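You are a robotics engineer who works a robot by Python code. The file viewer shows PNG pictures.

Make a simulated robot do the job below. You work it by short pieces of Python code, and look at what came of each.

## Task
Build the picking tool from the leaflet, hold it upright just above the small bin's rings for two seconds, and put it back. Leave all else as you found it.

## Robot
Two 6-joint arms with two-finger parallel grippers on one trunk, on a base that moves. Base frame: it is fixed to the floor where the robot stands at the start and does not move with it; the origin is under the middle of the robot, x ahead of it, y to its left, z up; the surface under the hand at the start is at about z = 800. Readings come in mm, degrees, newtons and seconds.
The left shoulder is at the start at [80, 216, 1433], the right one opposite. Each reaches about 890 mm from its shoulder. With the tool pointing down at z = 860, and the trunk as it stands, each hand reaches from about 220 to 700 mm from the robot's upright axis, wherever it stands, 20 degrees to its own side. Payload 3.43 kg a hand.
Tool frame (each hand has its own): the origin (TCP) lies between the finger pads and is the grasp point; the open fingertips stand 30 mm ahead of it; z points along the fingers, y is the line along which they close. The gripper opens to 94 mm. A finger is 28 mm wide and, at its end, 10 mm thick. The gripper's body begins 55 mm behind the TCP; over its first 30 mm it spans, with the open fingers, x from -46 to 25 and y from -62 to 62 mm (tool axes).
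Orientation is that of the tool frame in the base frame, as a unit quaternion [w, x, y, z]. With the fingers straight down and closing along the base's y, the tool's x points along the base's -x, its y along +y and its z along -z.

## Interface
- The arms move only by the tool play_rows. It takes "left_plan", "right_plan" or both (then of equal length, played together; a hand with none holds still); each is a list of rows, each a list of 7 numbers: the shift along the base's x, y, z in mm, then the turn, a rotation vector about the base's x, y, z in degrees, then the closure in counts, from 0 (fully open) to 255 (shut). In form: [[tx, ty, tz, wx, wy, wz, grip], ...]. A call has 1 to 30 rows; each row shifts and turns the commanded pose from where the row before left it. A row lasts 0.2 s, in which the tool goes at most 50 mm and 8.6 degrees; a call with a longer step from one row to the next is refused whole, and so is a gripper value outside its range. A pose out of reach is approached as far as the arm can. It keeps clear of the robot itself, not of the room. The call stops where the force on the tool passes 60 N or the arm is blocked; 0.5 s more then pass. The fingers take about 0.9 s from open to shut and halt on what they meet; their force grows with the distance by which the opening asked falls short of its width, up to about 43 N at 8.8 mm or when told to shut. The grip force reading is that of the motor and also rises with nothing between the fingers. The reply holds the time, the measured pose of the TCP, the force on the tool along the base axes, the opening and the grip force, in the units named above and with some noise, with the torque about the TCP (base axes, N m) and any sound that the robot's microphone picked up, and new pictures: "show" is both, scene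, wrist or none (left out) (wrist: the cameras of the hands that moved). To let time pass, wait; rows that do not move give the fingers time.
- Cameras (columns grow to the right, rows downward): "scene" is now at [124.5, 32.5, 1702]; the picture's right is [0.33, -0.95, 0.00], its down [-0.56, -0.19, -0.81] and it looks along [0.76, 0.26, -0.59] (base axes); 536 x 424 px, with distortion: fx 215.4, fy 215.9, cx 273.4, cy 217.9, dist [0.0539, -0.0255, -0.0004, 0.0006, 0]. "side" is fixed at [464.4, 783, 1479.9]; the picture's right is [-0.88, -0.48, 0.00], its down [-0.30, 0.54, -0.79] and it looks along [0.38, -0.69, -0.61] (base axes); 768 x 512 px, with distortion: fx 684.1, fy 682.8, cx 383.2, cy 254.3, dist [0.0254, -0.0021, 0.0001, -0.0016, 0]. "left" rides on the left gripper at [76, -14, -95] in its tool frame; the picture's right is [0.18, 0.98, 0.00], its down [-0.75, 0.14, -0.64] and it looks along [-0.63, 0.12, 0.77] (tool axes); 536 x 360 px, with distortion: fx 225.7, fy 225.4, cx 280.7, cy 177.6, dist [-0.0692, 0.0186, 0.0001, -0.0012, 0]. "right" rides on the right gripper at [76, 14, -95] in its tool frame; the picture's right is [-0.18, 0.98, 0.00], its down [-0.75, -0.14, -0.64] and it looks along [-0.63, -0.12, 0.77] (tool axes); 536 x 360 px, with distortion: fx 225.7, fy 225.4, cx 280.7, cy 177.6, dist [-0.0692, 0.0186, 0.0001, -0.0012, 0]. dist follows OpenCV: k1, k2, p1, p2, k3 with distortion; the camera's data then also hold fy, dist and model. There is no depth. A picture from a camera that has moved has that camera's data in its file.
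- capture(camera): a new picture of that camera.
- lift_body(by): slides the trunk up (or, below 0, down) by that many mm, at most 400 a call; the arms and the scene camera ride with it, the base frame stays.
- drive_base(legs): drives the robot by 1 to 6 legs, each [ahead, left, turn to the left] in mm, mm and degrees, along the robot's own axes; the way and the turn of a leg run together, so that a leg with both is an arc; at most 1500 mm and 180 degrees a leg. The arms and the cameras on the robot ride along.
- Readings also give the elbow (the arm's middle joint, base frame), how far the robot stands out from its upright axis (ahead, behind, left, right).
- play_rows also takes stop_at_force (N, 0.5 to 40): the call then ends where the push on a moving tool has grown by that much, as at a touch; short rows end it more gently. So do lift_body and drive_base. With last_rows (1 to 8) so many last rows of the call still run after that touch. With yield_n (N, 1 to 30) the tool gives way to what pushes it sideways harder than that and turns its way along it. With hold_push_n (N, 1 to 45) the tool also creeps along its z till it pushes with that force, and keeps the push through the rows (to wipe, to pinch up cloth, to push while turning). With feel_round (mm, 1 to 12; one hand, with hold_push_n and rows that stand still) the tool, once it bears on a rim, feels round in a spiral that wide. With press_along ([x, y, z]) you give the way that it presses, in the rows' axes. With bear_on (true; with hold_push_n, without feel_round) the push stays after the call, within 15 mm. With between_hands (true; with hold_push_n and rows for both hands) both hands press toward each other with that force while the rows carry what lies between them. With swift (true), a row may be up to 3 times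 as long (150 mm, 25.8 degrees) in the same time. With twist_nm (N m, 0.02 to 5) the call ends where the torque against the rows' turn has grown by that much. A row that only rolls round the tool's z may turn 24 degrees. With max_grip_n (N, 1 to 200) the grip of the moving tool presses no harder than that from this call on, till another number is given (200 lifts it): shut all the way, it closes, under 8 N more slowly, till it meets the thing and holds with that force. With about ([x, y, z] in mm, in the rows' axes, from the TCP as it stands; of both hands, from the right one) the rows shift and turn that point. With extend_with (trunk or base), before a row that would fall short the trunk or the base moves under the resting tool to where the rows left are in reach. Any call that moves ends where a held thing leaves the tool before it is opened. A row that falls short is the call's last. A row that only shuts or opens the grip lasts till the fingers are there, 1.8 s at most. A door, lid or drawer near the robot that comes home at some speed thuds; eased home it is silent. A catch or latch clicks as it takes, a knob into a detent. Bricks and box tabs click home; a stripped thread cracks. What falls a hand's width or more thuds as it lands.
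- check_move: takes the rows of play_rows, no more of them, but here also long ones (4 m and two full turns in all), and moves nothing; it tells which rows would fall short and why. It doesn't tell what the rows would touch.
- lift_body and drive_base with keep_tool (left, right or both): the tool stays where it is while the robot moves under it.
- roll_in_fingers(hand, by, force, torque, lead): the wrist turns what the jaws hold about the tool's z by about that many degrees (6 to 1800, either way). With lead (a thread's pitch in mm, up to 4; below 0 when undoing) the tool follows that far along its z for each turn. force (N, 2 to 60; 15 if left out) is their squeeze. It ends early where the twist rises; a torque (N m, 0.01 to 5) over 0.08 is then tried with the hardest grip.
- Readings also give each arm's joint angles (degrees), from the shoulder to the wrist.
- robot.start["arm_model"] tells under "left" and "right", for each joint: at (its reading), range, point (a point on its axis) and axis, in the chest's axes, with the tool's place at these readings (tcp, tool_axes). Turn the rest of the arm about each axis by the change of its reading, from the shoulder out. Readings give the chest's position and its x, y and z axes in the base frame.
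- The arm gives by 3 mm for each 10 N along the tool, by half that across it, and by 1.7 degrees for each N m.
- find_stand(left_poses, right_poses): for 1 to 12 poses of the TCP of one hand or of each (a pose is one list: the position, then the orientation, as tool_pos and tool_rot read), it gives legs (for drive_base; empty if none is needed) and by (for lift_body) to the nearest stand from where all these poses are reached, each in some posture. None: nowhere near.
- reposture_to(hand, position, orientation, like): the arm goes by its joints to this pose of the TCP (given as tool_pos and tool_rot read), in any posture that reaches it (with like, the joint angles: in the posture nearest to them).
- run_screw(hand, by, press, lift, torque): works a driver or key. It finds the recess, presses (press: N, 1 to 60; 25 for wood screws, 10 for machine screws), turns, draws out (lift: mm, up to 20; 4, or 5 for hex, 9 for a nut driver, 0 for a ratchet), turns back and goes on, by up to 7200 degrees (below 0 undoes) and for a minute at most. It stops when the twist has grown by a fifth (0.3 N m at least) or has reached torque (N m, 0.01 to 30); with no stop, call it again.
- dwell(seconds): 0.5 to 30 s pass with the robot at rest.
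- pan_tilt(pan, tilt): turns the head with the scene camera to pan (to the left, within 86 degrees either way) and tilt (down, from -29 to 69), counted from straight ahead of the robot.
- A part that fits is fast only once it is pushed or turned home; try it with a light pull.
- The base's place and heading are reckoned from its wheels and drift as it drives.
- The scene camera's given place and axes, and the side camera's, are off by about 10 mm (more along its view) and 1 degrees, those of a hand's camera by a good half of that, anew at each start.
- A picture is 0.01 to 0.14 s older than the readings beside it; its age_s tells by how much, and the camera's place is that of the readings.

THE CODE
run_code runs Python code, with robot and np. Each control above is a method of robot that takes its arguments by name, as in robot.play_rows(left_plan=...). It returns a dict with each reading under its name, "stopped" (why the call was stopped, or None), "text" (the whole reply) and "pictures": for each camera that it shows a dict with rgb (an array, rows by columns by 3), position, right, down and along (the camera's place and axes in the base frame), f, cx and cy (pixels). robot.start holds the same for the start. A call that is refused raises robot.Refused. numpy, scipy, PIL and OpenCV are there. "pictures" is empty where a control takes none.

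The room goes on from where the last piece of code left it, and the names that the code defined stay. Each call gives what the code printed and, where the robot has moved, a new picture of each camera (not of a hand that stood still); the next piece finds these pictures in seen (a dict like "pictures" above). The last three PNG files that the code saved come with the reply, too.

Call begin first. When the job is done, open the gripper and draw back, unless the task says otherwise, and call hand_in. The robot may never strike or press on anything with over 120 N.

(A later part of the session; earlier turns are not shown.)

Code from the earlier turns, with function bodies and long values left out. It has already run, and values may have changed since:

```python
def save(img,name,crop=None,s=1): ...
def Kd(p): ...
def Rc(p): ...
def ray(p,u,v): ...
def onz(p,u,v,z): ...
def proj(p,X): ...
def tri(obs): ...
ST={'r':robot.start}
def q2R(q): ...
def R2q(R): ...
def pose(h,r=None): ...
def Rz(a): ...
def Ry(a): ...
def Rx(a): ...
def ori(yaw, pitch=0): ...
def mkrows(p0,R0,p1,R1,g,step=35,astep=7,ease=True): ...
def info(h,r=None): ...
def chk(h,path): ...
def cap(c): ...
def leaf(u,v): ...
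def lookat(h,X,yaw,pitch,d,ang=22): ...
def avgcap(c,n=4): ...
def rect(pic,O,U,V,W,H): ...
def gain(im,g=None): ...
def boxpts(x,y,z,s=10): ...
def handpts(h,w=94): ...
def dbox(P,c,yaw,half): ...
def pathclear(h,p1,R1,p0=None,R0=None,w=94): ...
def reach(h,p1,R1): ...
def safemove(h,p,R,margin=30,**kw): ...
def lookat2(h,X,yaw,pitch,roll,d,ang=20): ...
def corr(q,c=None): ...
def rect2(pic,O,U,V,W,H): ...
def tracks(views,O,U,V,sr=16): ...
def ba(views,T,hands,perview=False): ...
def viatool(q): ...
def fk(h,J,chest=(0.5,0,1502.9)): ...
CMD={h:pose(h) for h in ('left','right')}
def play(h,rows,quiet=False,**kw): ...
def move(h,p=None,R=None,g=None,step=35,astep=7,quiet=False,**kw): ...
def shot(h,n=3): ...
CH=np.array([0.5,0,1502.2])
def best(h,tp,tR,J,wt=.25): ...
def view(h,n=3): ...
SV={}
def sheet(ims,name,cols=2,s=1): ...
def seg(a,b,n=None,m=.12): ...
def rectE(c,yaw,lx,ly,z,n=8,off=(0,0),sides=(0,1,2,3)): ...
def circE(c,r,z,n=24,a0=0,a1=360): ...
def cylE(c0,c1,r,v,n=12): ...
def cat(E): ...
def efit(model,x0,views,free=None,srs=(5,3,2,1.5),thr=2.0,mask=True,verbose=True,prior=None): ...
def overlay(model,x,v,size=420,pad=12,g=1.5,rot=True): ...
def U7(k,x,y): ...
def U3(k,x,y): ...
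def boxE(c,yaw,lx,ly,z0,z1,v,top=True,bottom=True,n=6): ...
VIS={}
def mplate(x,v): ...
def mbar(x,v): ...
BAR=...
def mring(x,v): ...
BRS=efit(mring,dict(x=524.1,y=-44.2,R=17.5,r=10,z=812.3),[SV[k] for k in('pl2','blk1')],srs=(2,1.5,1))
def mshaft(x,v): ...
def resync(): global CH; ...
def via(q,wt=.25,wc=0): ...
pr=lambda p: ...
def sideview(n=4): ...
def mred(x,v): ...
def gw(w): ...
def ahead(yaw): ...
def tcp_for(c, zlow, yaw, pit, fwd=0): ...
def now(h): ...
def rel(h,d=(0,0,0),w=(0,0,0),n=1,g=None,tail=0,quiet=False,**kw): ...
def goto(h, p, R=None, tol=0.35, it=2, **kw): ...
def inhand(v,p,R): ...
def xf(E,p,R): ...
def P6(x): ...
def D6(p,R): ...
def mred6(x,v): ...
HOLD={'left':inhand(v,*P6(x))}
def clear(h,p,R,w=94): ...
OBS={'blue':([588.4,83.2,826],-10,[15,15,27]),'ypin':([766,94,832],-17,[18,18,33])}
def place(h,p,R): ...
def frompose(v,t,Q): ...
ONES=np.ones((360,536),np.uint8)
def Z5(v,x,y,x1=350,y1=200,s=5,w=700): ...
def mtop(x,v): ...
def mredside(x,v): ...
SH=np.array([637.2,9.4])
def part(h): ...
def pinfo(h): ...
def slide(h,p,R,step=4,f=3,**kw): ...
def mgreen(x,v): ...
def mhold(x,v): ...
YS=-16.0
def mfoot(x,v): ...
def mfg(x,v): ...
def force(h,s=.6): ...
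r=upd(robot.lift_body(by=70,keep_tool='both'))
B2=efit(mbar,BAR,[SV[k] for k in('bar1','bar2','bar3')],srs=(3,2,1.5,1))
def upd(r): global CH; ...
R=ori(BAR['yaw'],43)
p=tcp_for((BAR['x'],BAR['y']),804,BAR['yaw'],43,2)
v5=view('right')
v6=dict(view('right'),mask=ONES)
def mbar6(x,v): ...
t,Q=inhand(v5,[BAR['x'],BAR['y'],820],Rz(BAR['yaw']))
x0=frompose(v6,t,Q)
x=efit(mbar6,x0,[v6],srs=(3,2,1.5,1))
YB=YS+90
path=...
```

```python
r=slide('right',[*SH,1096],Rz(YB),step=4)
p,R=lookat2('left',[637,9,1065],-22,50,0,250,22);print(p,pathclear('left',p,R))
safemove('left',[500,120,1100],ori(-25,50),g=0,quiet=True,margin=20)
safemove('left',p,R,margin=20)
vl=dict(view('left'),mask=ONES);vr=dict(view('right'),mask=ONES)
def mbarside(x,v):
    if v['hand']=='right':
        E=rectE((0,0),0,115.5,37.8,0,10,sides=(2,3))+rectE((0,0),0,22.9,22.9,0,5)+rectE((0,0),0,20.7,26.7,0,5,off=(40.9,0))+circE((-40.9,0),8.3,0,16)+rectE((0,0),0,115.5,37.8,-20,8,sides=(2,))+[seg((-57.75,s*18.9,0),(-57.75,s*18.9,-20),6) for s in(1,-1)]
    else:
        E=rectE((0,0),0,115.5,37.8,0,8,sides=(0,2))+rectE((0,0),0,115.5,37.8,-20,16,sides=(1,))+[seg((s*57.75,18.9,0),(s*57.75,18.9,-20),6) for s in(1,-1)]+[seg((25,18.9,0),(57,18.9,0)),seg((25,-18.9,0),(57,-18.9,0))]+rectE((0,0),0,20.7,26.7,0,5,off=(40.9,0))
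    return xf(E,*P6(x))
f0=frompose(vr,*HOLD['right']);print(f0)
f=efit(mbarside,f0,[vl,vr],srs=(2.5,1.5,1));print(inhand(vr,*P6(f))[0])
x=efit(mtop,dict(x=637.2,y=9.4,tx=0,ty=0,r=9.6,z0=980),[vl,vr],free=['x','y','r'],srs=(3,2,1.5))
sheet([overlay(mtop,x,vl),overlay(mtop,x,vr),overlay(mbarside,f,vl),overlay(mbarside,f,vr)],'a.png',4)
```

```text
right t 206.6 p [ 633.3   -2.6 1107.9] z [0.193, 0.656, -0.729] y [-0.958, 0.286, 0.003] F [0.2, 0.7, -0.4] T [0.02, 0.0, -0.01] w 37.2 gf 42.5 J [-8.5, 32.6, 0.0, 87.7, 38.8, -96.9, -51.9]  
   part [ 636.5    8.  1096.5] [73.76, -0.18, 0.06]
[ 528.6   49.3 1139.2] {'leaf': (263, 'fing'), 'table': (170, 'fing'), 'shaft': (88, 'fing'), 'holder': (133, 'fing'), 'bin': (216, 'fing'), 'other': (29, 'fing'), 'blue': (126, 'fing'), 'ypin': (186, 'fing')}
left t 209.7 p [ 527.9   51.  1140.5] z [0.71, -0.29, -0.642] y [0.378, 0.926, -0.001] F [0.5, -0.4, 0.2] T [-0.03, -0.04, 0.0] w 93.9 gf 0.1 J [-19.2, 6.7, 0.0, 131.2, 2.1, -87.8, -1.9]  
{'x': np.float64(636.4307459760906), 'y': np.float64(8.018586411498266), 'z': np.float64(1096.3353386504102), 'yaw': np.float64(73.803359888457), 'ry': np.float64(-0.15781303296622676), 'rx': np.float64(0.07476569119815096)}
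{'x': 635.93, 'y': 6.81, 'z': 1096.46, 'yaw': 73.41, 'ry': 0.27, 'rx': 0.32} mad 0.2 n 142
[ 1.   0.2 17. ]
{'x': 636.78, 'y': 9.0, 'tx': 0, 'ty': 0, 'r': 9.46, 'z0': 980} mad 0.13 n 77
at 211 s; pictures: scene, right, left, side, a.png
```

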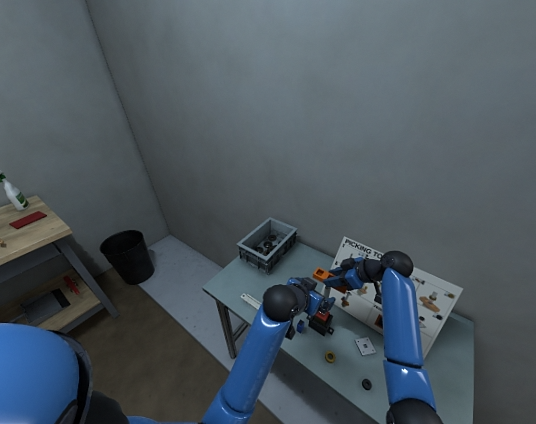

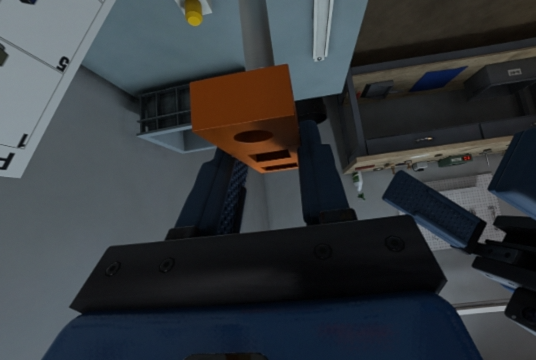

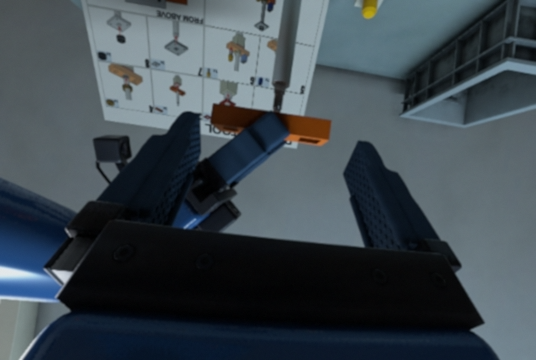

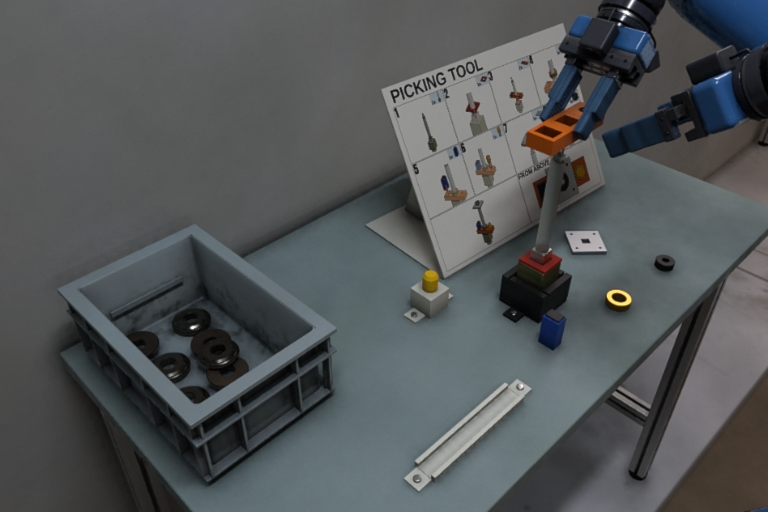

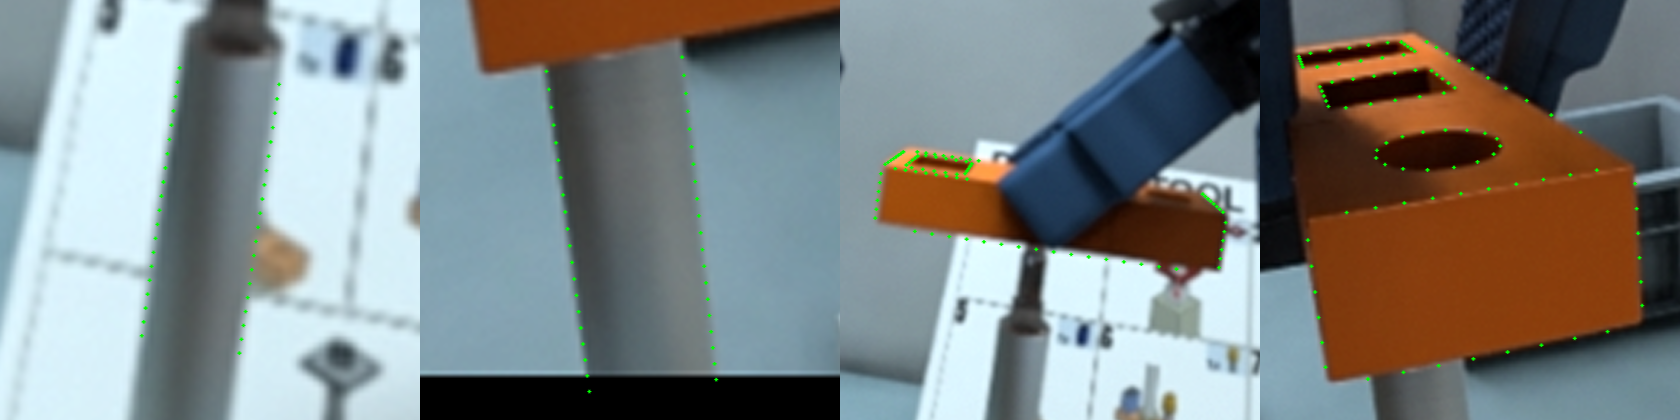

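```python
HOLD['right']=inhand(vr,*P6(dict(f,ry=0.1,rx=0.15,yaw=73.6)));SH=np.array([636.9,9.2])
print(pathclear('right',*place('right',[*SH,930],Rz(YB)),w=38))
r=slide('right',[*SH,1075],Rz(YB),step=3)
if not r['stopped']: r=slide('right',[*SH,1040],Rz(YB),step=2.5)
if not r['stopped']: r=slide('right',[*SH,980],Rz(YB),step=4)
if not r['stopped']: r=slide('right',[*SH,928],Rz(YB),step=4)
print(force('right'))
p,R=lookat2('left',[637,9,900],-20,52,0,245,22);print(p,pathclear('left',p,R))
safemove('left',p,R,margin=20)
vl=dict(view('left'),mask=ONES);vr=dict(view('right'),mask=ONES)
f0=frompose(vr,*HOLD['right']);print(f0)
f=efit(mbarside,f0,[vl,vr],srs=(2.5,1.5,1));print(inhand(vr,*P6(f))[0])
x=efit(mtop,dict(x=637.2,y=9.4,tx=0,ty=0,r=9.6,z0=945,z1=985),[vl,vr],free=['x','y','r'],srs=(3,2,1.5))
sheet([overlay(mtop,x,vl),overlay(mtop,x,vr),overlay(mbarside,f,vl),overlay(mbarside,f,vr)],'a.png',4)
```

```text
{'leaf': (125, 'body'), 'table': (112, 'fing'), 'shaft': (5, 'body'), 'holder': (37, 'fing'), 'bin': (296, 'fing'), 'other': (27, 'body'), 'blue': (77, 'fing'), 'ypin': (116, 'fing')}
right t 212.9 p [ 631.9   -0.4 1088.6] z [0.191, 0.662, -0.725] y [-0.962, 0.274, -0.004] F [-0.2, -0.7, 0.3] T [-0.01, -0.01, -0.02] w 37.2 gf 42.6 J [-8.8, 31.2, 0.0, 86.0, 38.8, -94.3, -54.3]  
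   part [ 634.6   10.  1076.2] [74.18, -0.2, -0.22]
right t 216.6 p [ 637.3   -1.8 1053.2] z [0.183, 0.66, -0.729] y [-0.962, 0.272, 0.005] F [-1.2, -0.2, -0.1] T [-0.01, -0.01, -0.04] w 37.2 gf 42.7 J [-8.6, 30.3, 0.0, 80.8, 38.6, -90.1, -57.9]  
   part [ 639.3    8.4 1039.7] [74.15, 0.16, 0.25]
right t 220.6 p [634.3  -1.6 993.1] z [0.188, 0.661, -0.726] y [-0.962, 0.273, 0.0] F [0.0, -0.7, -1.8] T [-0.02, -0.03, 0.02] w 37.2 gf 42.2 J [-8.7, 27.8, 0.0, 74.0, 39.1, -82.4, -64.0]  
   part [636.3   9.2 980.2] [74.19, -0.15, -0.15]
right t 224.2 p [634.2  -1.6 940.6] z [0.195, 0.655, -0.73] y [-0.96, 0.281, -0.003] F [-0.5, 0.7, -0.4] T [0.03, -0.02, -0.01] w 37.2 gf 42.5 J [-8.7, 27.6, 0.0, 65.2, 39.9, -75.3, -69.5]  
   part [636.5   8.4 928.4] [73.79, 0.1, -0.18]
[ 0.3 -0.  -0.7]
[529.6  45.1 968.8] {'leaf': (250, 'fing'), 'table': (139, 'fing'), 'shaft': (81, 'fing'), 'holder': (84, 'fing'), 'bin': (295, 'fing'), 'other': (23, 'fing'), 'blue': (87, 'fing'), 'ypin': (190, 'fing')}
left t 227.2 p [528.7  45.6 968. ] z [0.742, -0.273, -0.613] y [0.344, 0.939, -0.003] F [0.4, 0.4, -0.3] T [0.01, -0.04, -0.01] w 93.9 gf 0.0 J [-21.1, -5.8, 0.0, 109.9, -1.1, -51.9, 1.5]  
{'x': np.float64(636.5666780183354), 'y': np.float64(8.13920067648612), 'z': np.float64(928.3582857902549), 'yaw': np.float64(73.79034880853543), 'ry': np.float64(0.17721713121610108), 'rx': np.float64(-0.21991683440919296)}
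{'x': 636.5, 'y': 7.95, 'z': 928.64, 'yaw': 73.65, 'ry': -0.02, 'rx': 0.66} mad 0.29 n 150
[ 0.9  0.2 16.7]
{'x': 636.98, 'y': 9.02, 'tx': 0, 'ty': 0, 'r': 9.5, 'z0': 945, 'z1': 985} mad 0.12 n 65
at 228 s; pictures: scene, right, left, side, a.png
```

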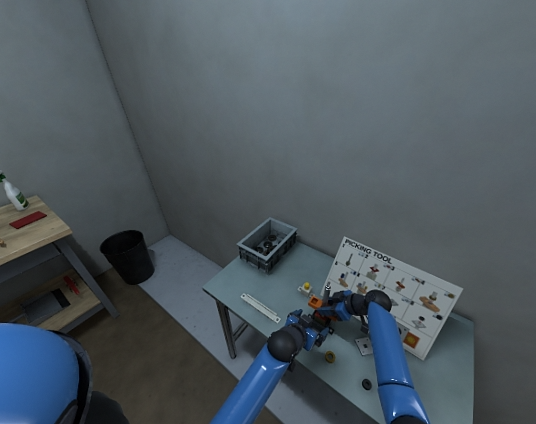

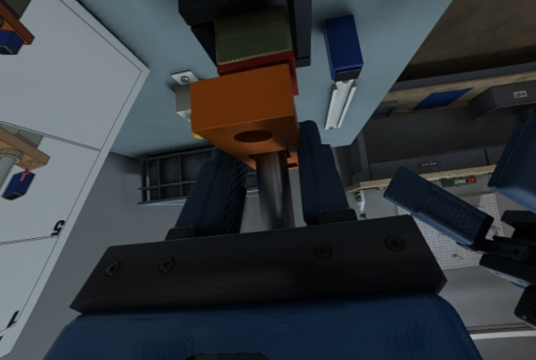

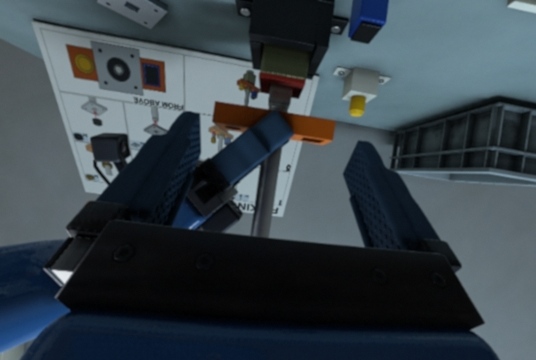

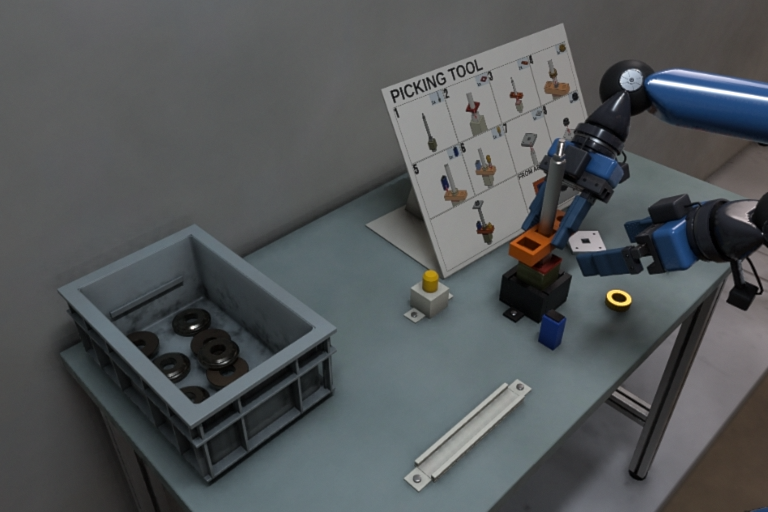

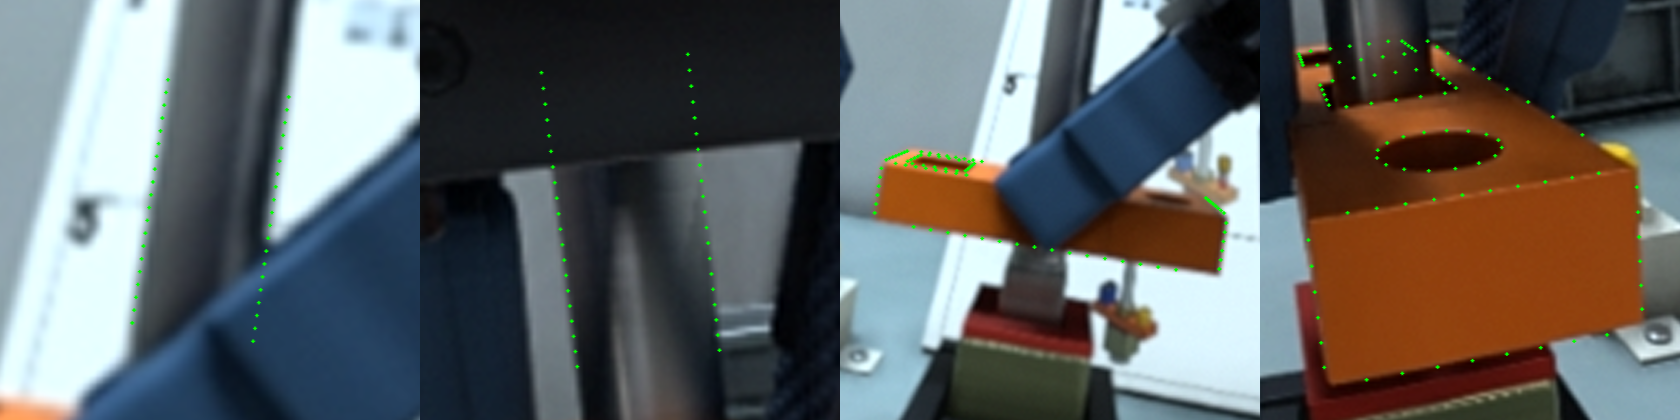

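```python
r=rel('right',(0.45,1.0,-6),w=(0,0,0.2),n=8,stop_at_force=3);pinfo('right');print(force('right'))
r=rel('right',(0,0,-12),n=18,stop_at_force=4);pinfo('right');print(force('right'))
vl=dict(view('left'),mask=ONES);vr=dict(view('right'),mask=ONES)
sheet([gain(vl['rgb'][50:180,200:350][::-1,::-1],1.6),gain(vr['rgb'][50:180,180:330][::-1,::-1],2)],'a.png',2,5)
```

```text
right t 230.2 p [632.9  -1.1 934.2] z [0.195, 0.655, -0.73] y [-0.96, 0.281, -0.003] F [-0.3, -0.8, -0.2] T [-0.03, 0.0, -0.01] w 37.2 gf 43.2 J [-8.8, 27.7, 0.0, 63.9, 40.0, -74.3, -70.3]  
   part [636.2   9.  922. ] [73.83, 0.16, -0.27]
[ 0.1 -0.1 -0.4]
(cmd resync)
right t 233.8 p [633.3  -1.2 928.3] z [0.195, 0.655, -0.73] y [-0.96, 0.281, -0.003] F [0.2, 1.1, -1.0] T [-0.02, 0.01, 0.0] w 37.2 gf 42.7 J [-8.8, 27.8, 0.0, 62.7, 40.2, -73.4, -70.9] STOP stopped in row 13 (right hand): the force on the tool changed by as much as was asked; the commanded pose now lies on the row's line, as far along as the tool got
   part [636.4   8.9 915.3] [73.72, 0.15, -0.23]
[ 0.6  0.6 -1. ]
at 235 s; pictures: scene, right, side, a.png
```

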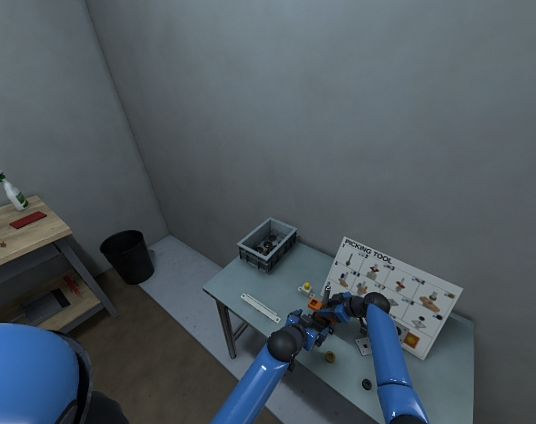

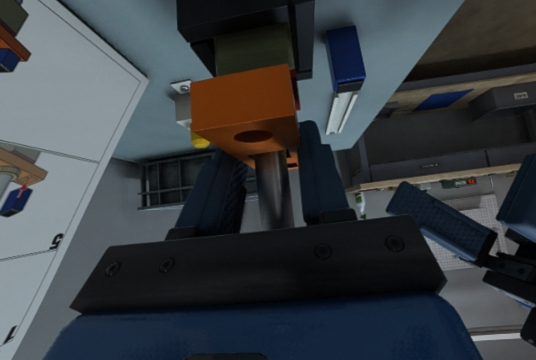

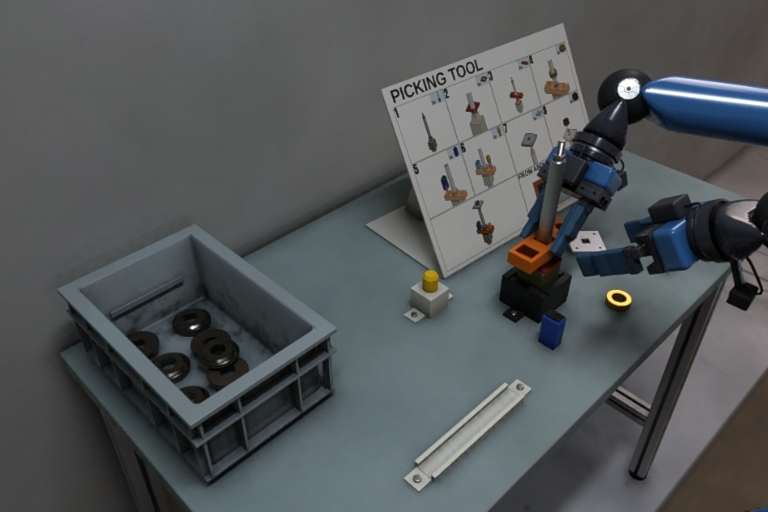

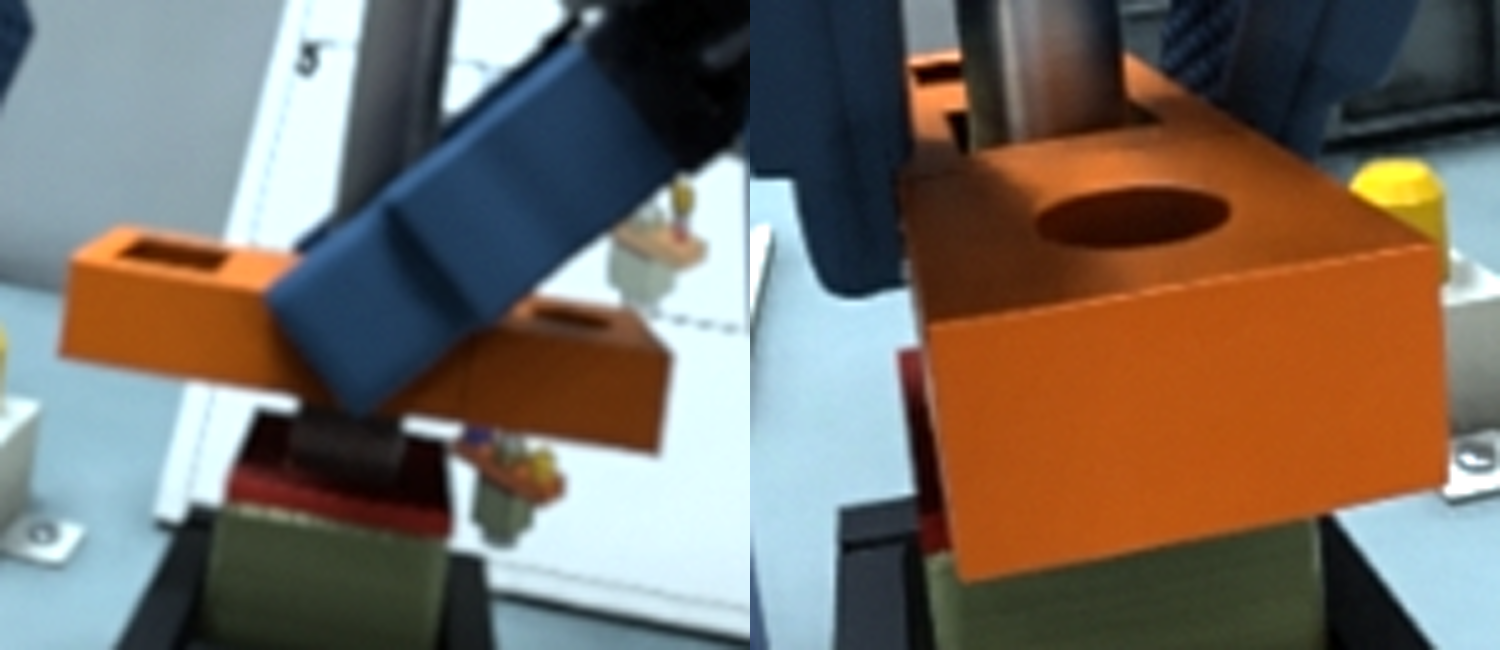

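```python
r=rel('right',(0.5,0.3,0),n=2,tail=1);pinfo('right');print(force('right'))
r=rel('right',(0,0,-8),n=12,stop_at_force=6);pinfo('right');print(force('right'))
```

```text
right t 236.1 p [633.4  -1.2 928.6] z [0.195, 0.655, -0.73] y [-0.96, 0.281, -0.003] F [1.1, 1.0, -1.2] T [0.03, 0.0, -0.02] w 37.2 gf 43.2 J [-8.8, 27.8, 0.0, 62.7, 40.3, -73.4, -70.9]  
   part [636.4   9.2 915.6] [73.72, 0.07, -0.19]
[ 0.5  0.8 -0.9]
right t 239.5 p [632.4  -1.4 919.2] z [0.196, 0.656, -0.729] y [-0.959, 0.282, -0.004] F [0.8, 0.4, -0.3] T [-0.01, -0.07, -0.03] w 37.2 gf 42.7 J [-8.8, 28.0, 0.0, 60.9, 40.6, -72.1, -72.1]  
   part [636.3   9.1 907.1] [73.74, 0.05, -0.32]
[ 1.2  0.6 -0.5]
at 240 s; pictures: scene, right, side
```

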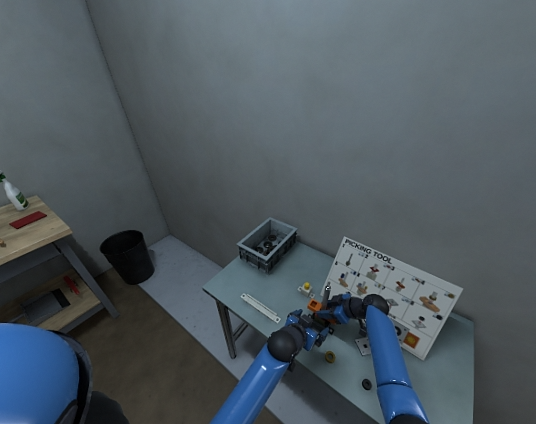

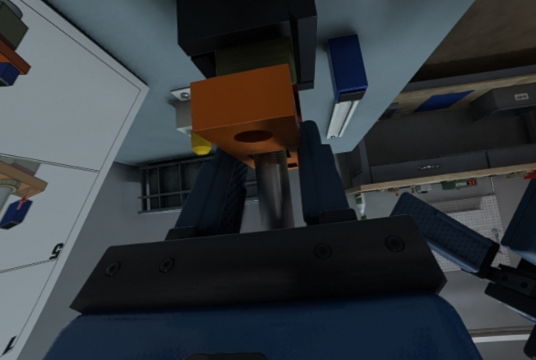

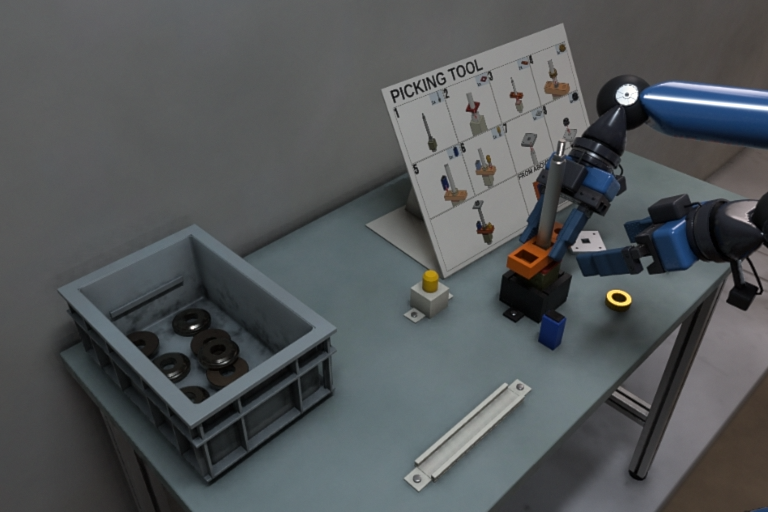

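```python
r=rel('right',(0.6,0.2,-11),n=16,stop_at_force=8);pinfo('right');print(force('right'))
vl=dict(view('left'),mask=ONES);vr=dict(view('right'),mask=ONES)
sheet([gain(vl['rgb'][40:170,200:350][::-1,::-1],1.6),gain(vr['rgb'][50:180,180:330][::-1,::-1],2)],'a.png',2,5)
```

```text
(cmd resync)
right t 244.0 p [633.7  -0.5 913.6] z [0.195, 0.656, -0.729] y [-0.96, 0.279, -0.005] F [0.2, 1.2, 1.5] T [0.01, -0.06, 0.02] w 37.2 gf 42.9 J [-8.8, 28.3, 0.0, 59.1, 40.9, -71.0, -73.1] STOP stopped in row 16 (right hand): the force on the tool changed by as much as was asked; the commanded pose now lies on the row's line, as far along as the tool got
   part [636.8   9.3 900.2] [73.76, 0.08, -0.3]
[0.7 1.4 0.9]
at 246 s; pictures: scene, right, side, a.png
```

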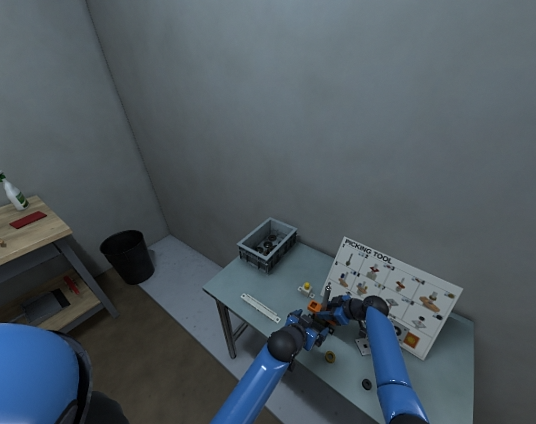

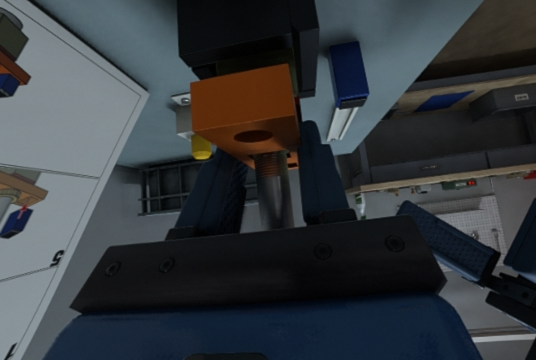

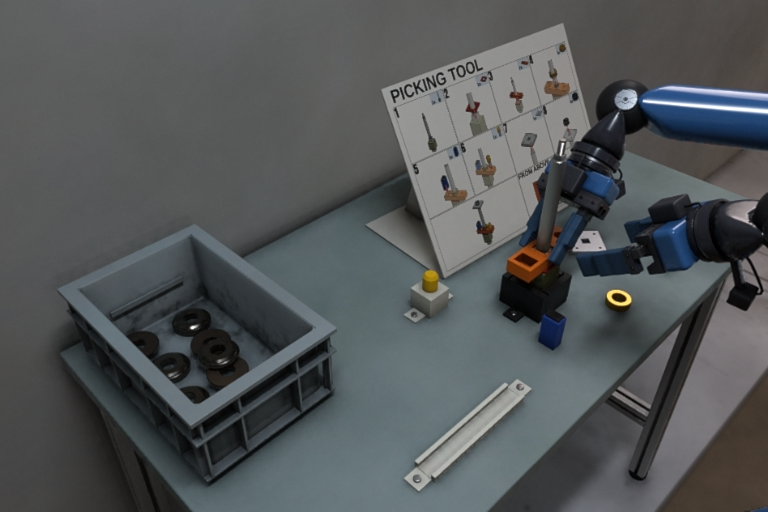

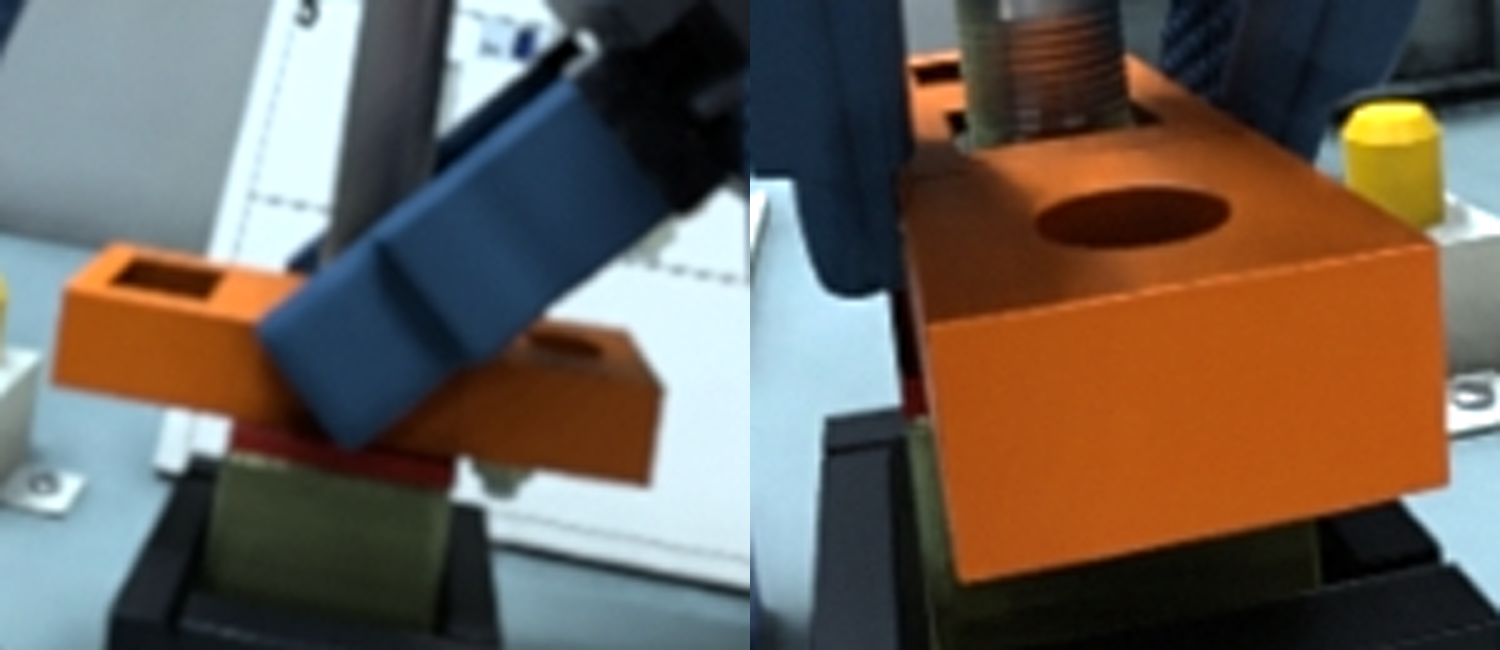

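```python
rel('right',g=gw(54),quiet=True)
rel('right',-ahead(YB)*60+[0,0,45],n=6,tail=1)
OBS['bar']=([*SH,890],YB,[58,19,10])
safemove('left',[520,190,1000],ori(-35,50),quiet=True,margin=15)
safemove('right',[540,-110,960],ori(50,43),margin=15,quiet=True)
R=ori(40,43);p=tcp_for((BRS['x'],BRS['y']),835,40,43,0);print(p)
safemove('right',p,R,g=gw(60),margin=20)
SV['br3']=view('right')
BRS=efit(mring,BRS,[SV[k] for k in('pl2','blk1','br3')],srs=(2,1.5,1))
sheet([overlay(mring,BRS,SV[k]) for k in('pl2','blk1','br3')],'a.png',3)
```

```text
right t 248.2 p [616.3 -58.8 959.7] z [0.19, 0.658, -0.728] y [-0.96, 0.281, 0.003] F [0.0, 0.5, -0.1] T [0.02, 0.02, 0.01] w 53.6 gf 0.0 J [-2.5, 23.5, 0.0, 74.9, 40.7, -83.8, -70.4]  
[517.3 -50.8 866.5]
right t 253.7 p [514.8 -49.  864.9] z [0.517, 0.438, -0.736] y [-0.644, 0.765, 0.003] F [0.2, -0.4, -0.2] T [0.03, 0.01, 0.0] w 61.0 gf 0.0 J [-13.0, -2.6, 0.0, 92.8, 23.1, -53.2, -34.9]  
{'x': 526.12, 'y': -43.09, 'R': 18.02, 'r': 10.27, 'z': 811.01} mad 0.26 n 133
at 254 s; pictures: scene, right, left, side, a.png
```

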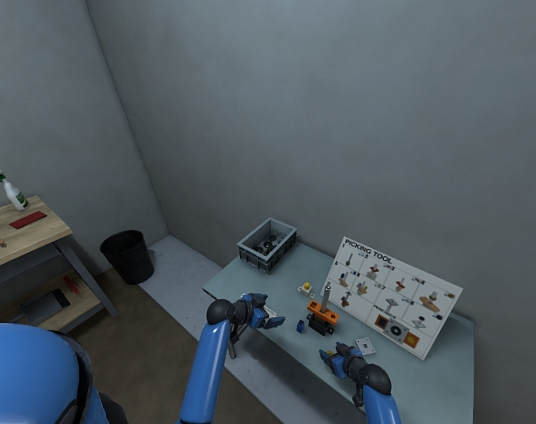

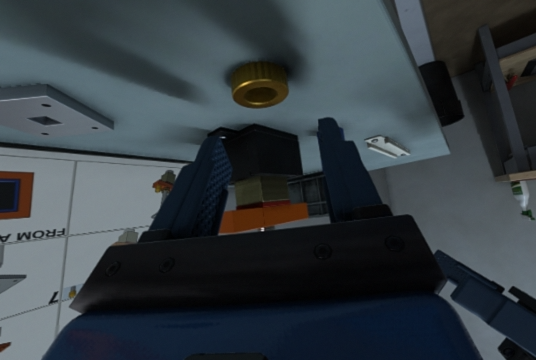

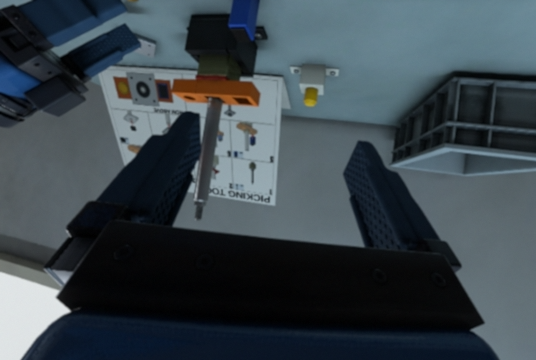

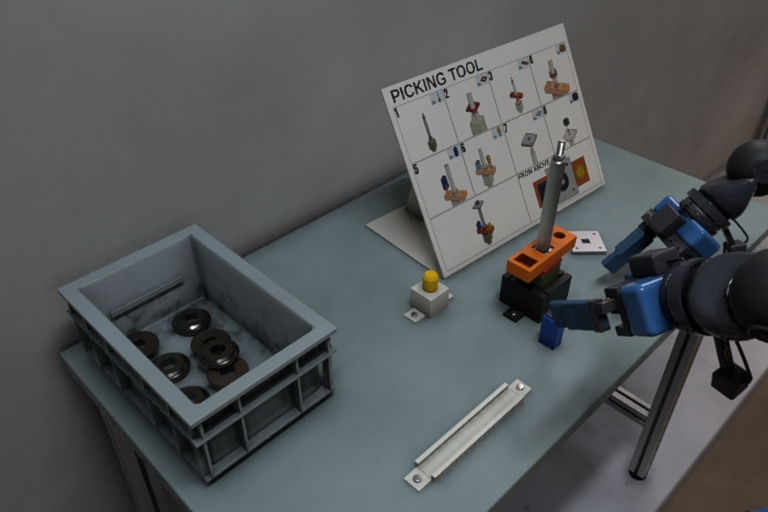

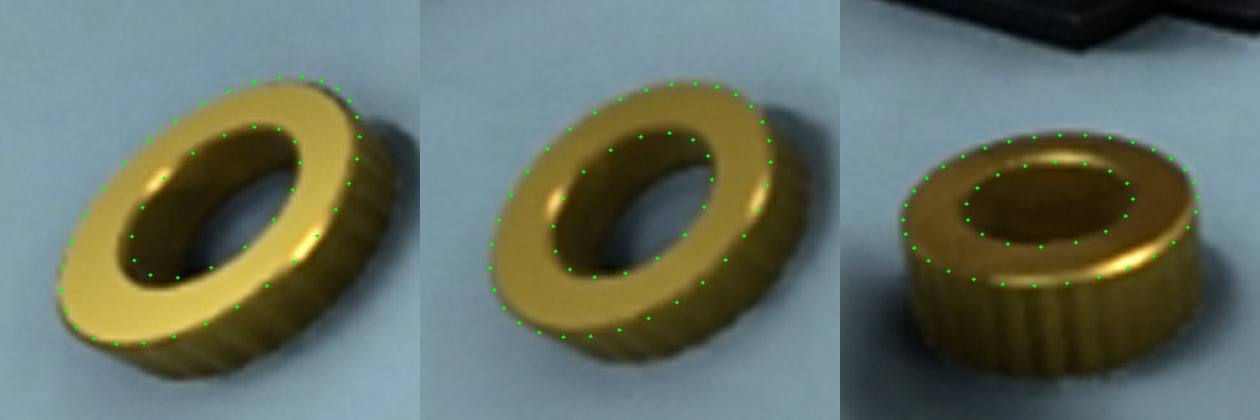

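```python
def settle(h,p,R,tol=.45,it=4,gn=.8,**kw):
    for i in range(it):
        p0,R0=now(h);d=np.array(p)-p0;w=(R*R0.inv()).as_rotvec(degrees=True)
        if np.linalg.norm(d)<tol and np.linalg.norm(w)<.25: break
        r=rel(h,d*gn,w*gn,n=max(1,int(np.linalg.norm(d)/3)),tail=2,quiet=True,**kw)
        if r['stopped']: print('stopped',r['stopped']);break
    p0,R0=now(h);print('settle',i,'err',p0-p,(R0*R.inv()).as_rotvec(degrees=True).round(2).tolist())
BRS.update(x=525.6,y=-43.7,z=812)
R=ori(40,43);p=tcp_for((BRS['x'],BRS['y']),802.5,40,43,0)
CMD['right']=now('right');move('right',p+[0,0,4],R,step=5,stop_at_force=5);settle('right',p,R,stop_at_force=5)
v4=view('right')
rel('right',g=gw(42),quiet=True)
rel('right',g=255,max_grip_n=30);print(force('right'))
v5=view('right')
rel('right',(0,0,40),n=5,tail=2);print(force('right'))
v6=dict(view('right'),mask=ONES)
def ringE(x,v,R_,r_,H):
    p,Q=P6(x);cl=Q.inv().apply(v['position']-p);key=('r',id(v));a=VIS.setdefault(key,np.degrees(np.arctan2(cl[1],cl[0])))
    E=circE((0,0),R_-.3,-.3,32)+circE((0,0),r_+.2,-.2,16)+circE((0,0),R_-.3,-H+.3,14,a-65,a+75)
    return xf(E,p,Q)+cylE(p+Q.apply([0,0,-2]),p+Q.apply([0,0,-H+2]),R_,v,4)
def mbr6(x,v): return ringE(x,v,18,10.6,12)
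t,Q=inhand(v5,[BRS['x'],BRS['y'],812],Rz(40));print(t);t[1]=0
x0=frompose(v6,t,Q);x=efit(mbr6,x0,[v6],free=['x','y','z','rx','ry'],srs=(2,1.5,1));print(inhand(v6,*P6(x))[0])
sheet([overlay(mbr6,x0,v6,600,g=2),overlay(mbr6,x,v6,600,g=2)],'a.png',2)
```

```text
right t 256.3 p [520.4 -50.4 838.2] z [0.523, 0.441, -0.73] y [-0.642, 0.767, 0.003] F [0.2, -0.5, 0.5] T [-0.03, -0.03, -0.02] w 61.0 gf 0.0 J [-12.6, -1.5, 0.0, 86.4, 24.9, -47.9, -37.7]  
settle 3 err [-1.   1.1 -0.1] [-0.13, 0.29, -0.16]
right t 261.9 p [517.6 -49.3 835. ] z [0.521, 0.436, -0.734] y [-0.64, 0.768, 0.002] F [-0.8, 0.0, 2.1] T [0.0, 0.01, -0.01] w 34.6 gf 25.8 J [-13.1, -1.6, 0.0, 86.0, 24.5, -47.5, -37.2]  
[-0.8 -0.4  3.7]
right t 264.5 p [516.4 -50.8 873.7] z [0.52, 0.436, -0.735] y [-0.641, 0.768, 0.002] F [0.8, 0.2, -0.5] T [0.01, 0.01, 0.0] w 34.6 gf 25.9 J [-13.1, -2.7, 0.0, 94.4, 22.1, -54.3, -33.5]  
[-0.2 -0.1 -0.8]
[ 8.  -0.7 23. ]
{'x': 523.5, 'y': -43.94, 'z': 850.72, 'yaw': np.float64(40.11), 'ry': 1.15, 'rx': -0.22} mad 0.14 n 55
[ 8.1  0.2 22.8]
at 266 s; pictures: scene, right, side, a.png
```

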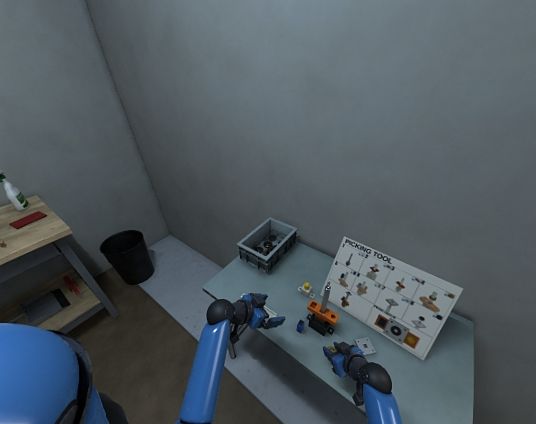

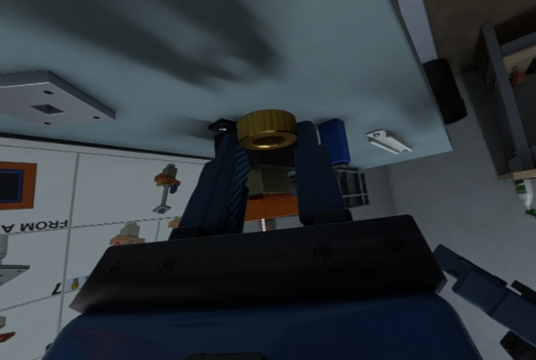

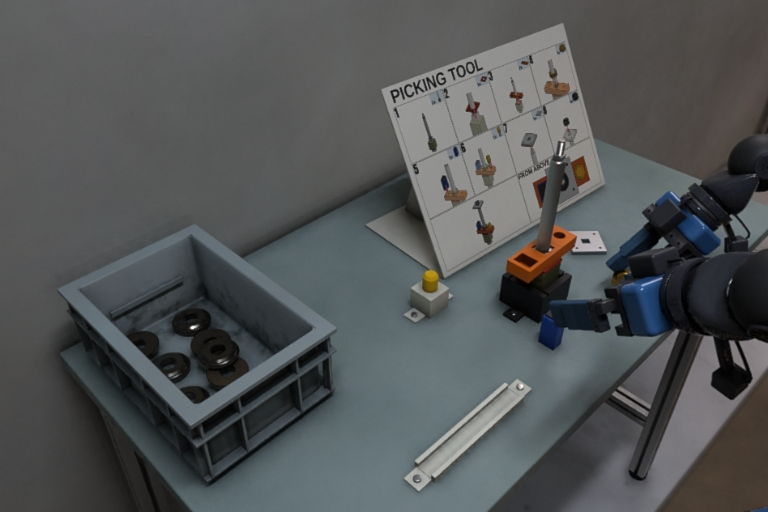

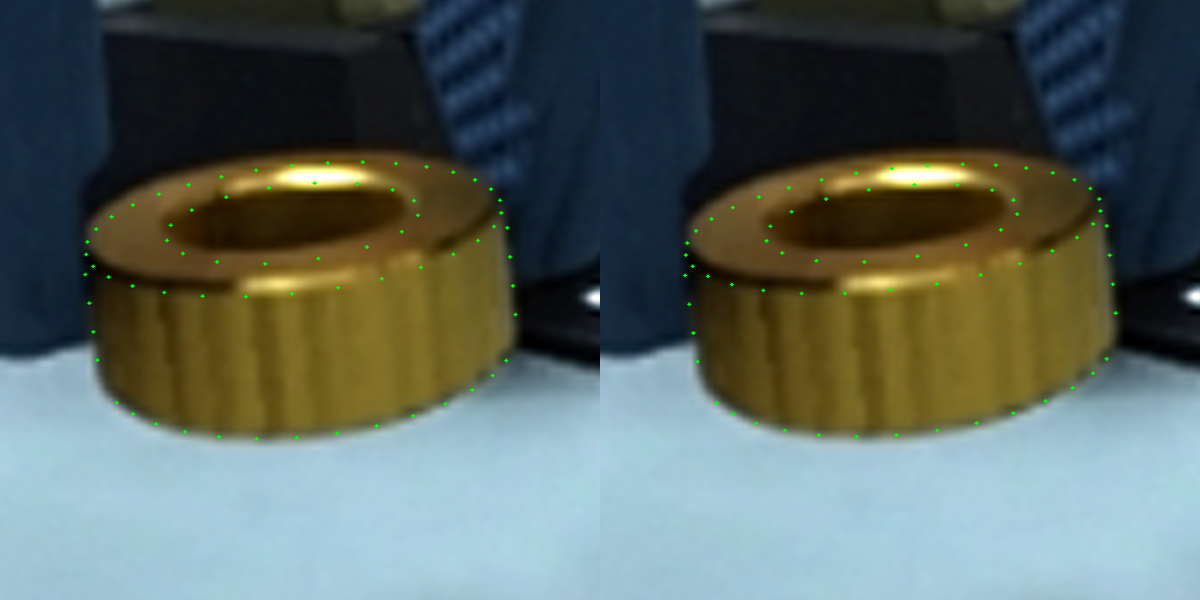

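```python
HOLD['right']=(np.array([8.0,0.15,22.9]),Q)
for a in [place('right',[530,-90,1000],Rz(45)),place('right',[600,-50,1110],Rz(YB)),place('right',[*SH,1105],Rz(YB))]:
    print(safemove('right',*a,step=25,margin=15,quiet=True))
r=slide('right',[*SH,1072],Rz(YB),step=3)
p,R=lookat2('left',[637,9,1050],-22,52,0,250,22)
safemove('left',[500,120,1100],ori(-25,50),g=0,quiet=True,margin=20)
safemove('left',p,R,margin=20)
vl=dict(view('left'),mask=ONES);vr=dict(view('right'),mask=ONES)
f0=frompose(vr,*HOLD['right']);print(f0)
f=efit(mbr6,f0,[vr],free=['x','y','z'],srs=(2,1.5,1));print(inhand(vr,*P6(f))[0])
x=efit(mtop,dict(x=637.2,y=9.4,tx=0,ty=0,r=9.6,z0=980),[vl,vr],free=['x','y','r'],srs=(3,2,1.5))
sheet([overlay(mtop,x,vl),overlay(mtop,x,vr),overlay(mbr6,f0,vl),overlay(mbr6,f0,vr)],'a.png',4)
```

```text
True
True
True
right t 274.9 p [ 634.1   -1.5 1096.8] z [0.185, 0.657, -0.731] y [-0.962, 0.274, 0.003] F [0.4, 0.1, -0.7] T [0.01, 0.0, 0.0] w 34.6 gf 25.7 J [-8.9, 32.0, 0.0, 86.2, 38.5, -95.4, -53.3]  
   part [ 635.7    8.6 1073.5] [74.31, -0.21, 0.03]
left t 277.9 p [ 524.6   51.3 1120. ] z [0.736, -0.293, -0.611] y [0.37, 0.929, 0.0] F [0.4, -0.3, 0.0] T [-0.03, 0.01, 0.01] w 93.9 gf 0.1 J [-19.5, 2.8, 0.0, 130.2, 1.9, -80.8, -1.8]  
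{'x': np.float64(635.6467465786137), 'y': np.float64(8.646167655544211), 'z': np.float64(1073.0338480759754), 'yaw': np.float64(74.37601487039456), 'ry': np.float64(-0.16048190071651777), 'rx': np.float64(0.054293526500777956)}
{'x': 635.26, 'y': 7.9, 'z': 1073.38, 'yaw': np.float64(74.38), 'ry': np.float64(-0.16), 'rx': np.float64(0.05)} mad 0.3 n 58
[ 8.4  0.3 22.1]
{'x': 636.29, 'y': 9.04, 'tx': 0, 'ty': 0, 'r': 9.5, 'z0': 980} mad 0.12 n 82
at 279 s; pictures: scene, right, left, side, a.png
```

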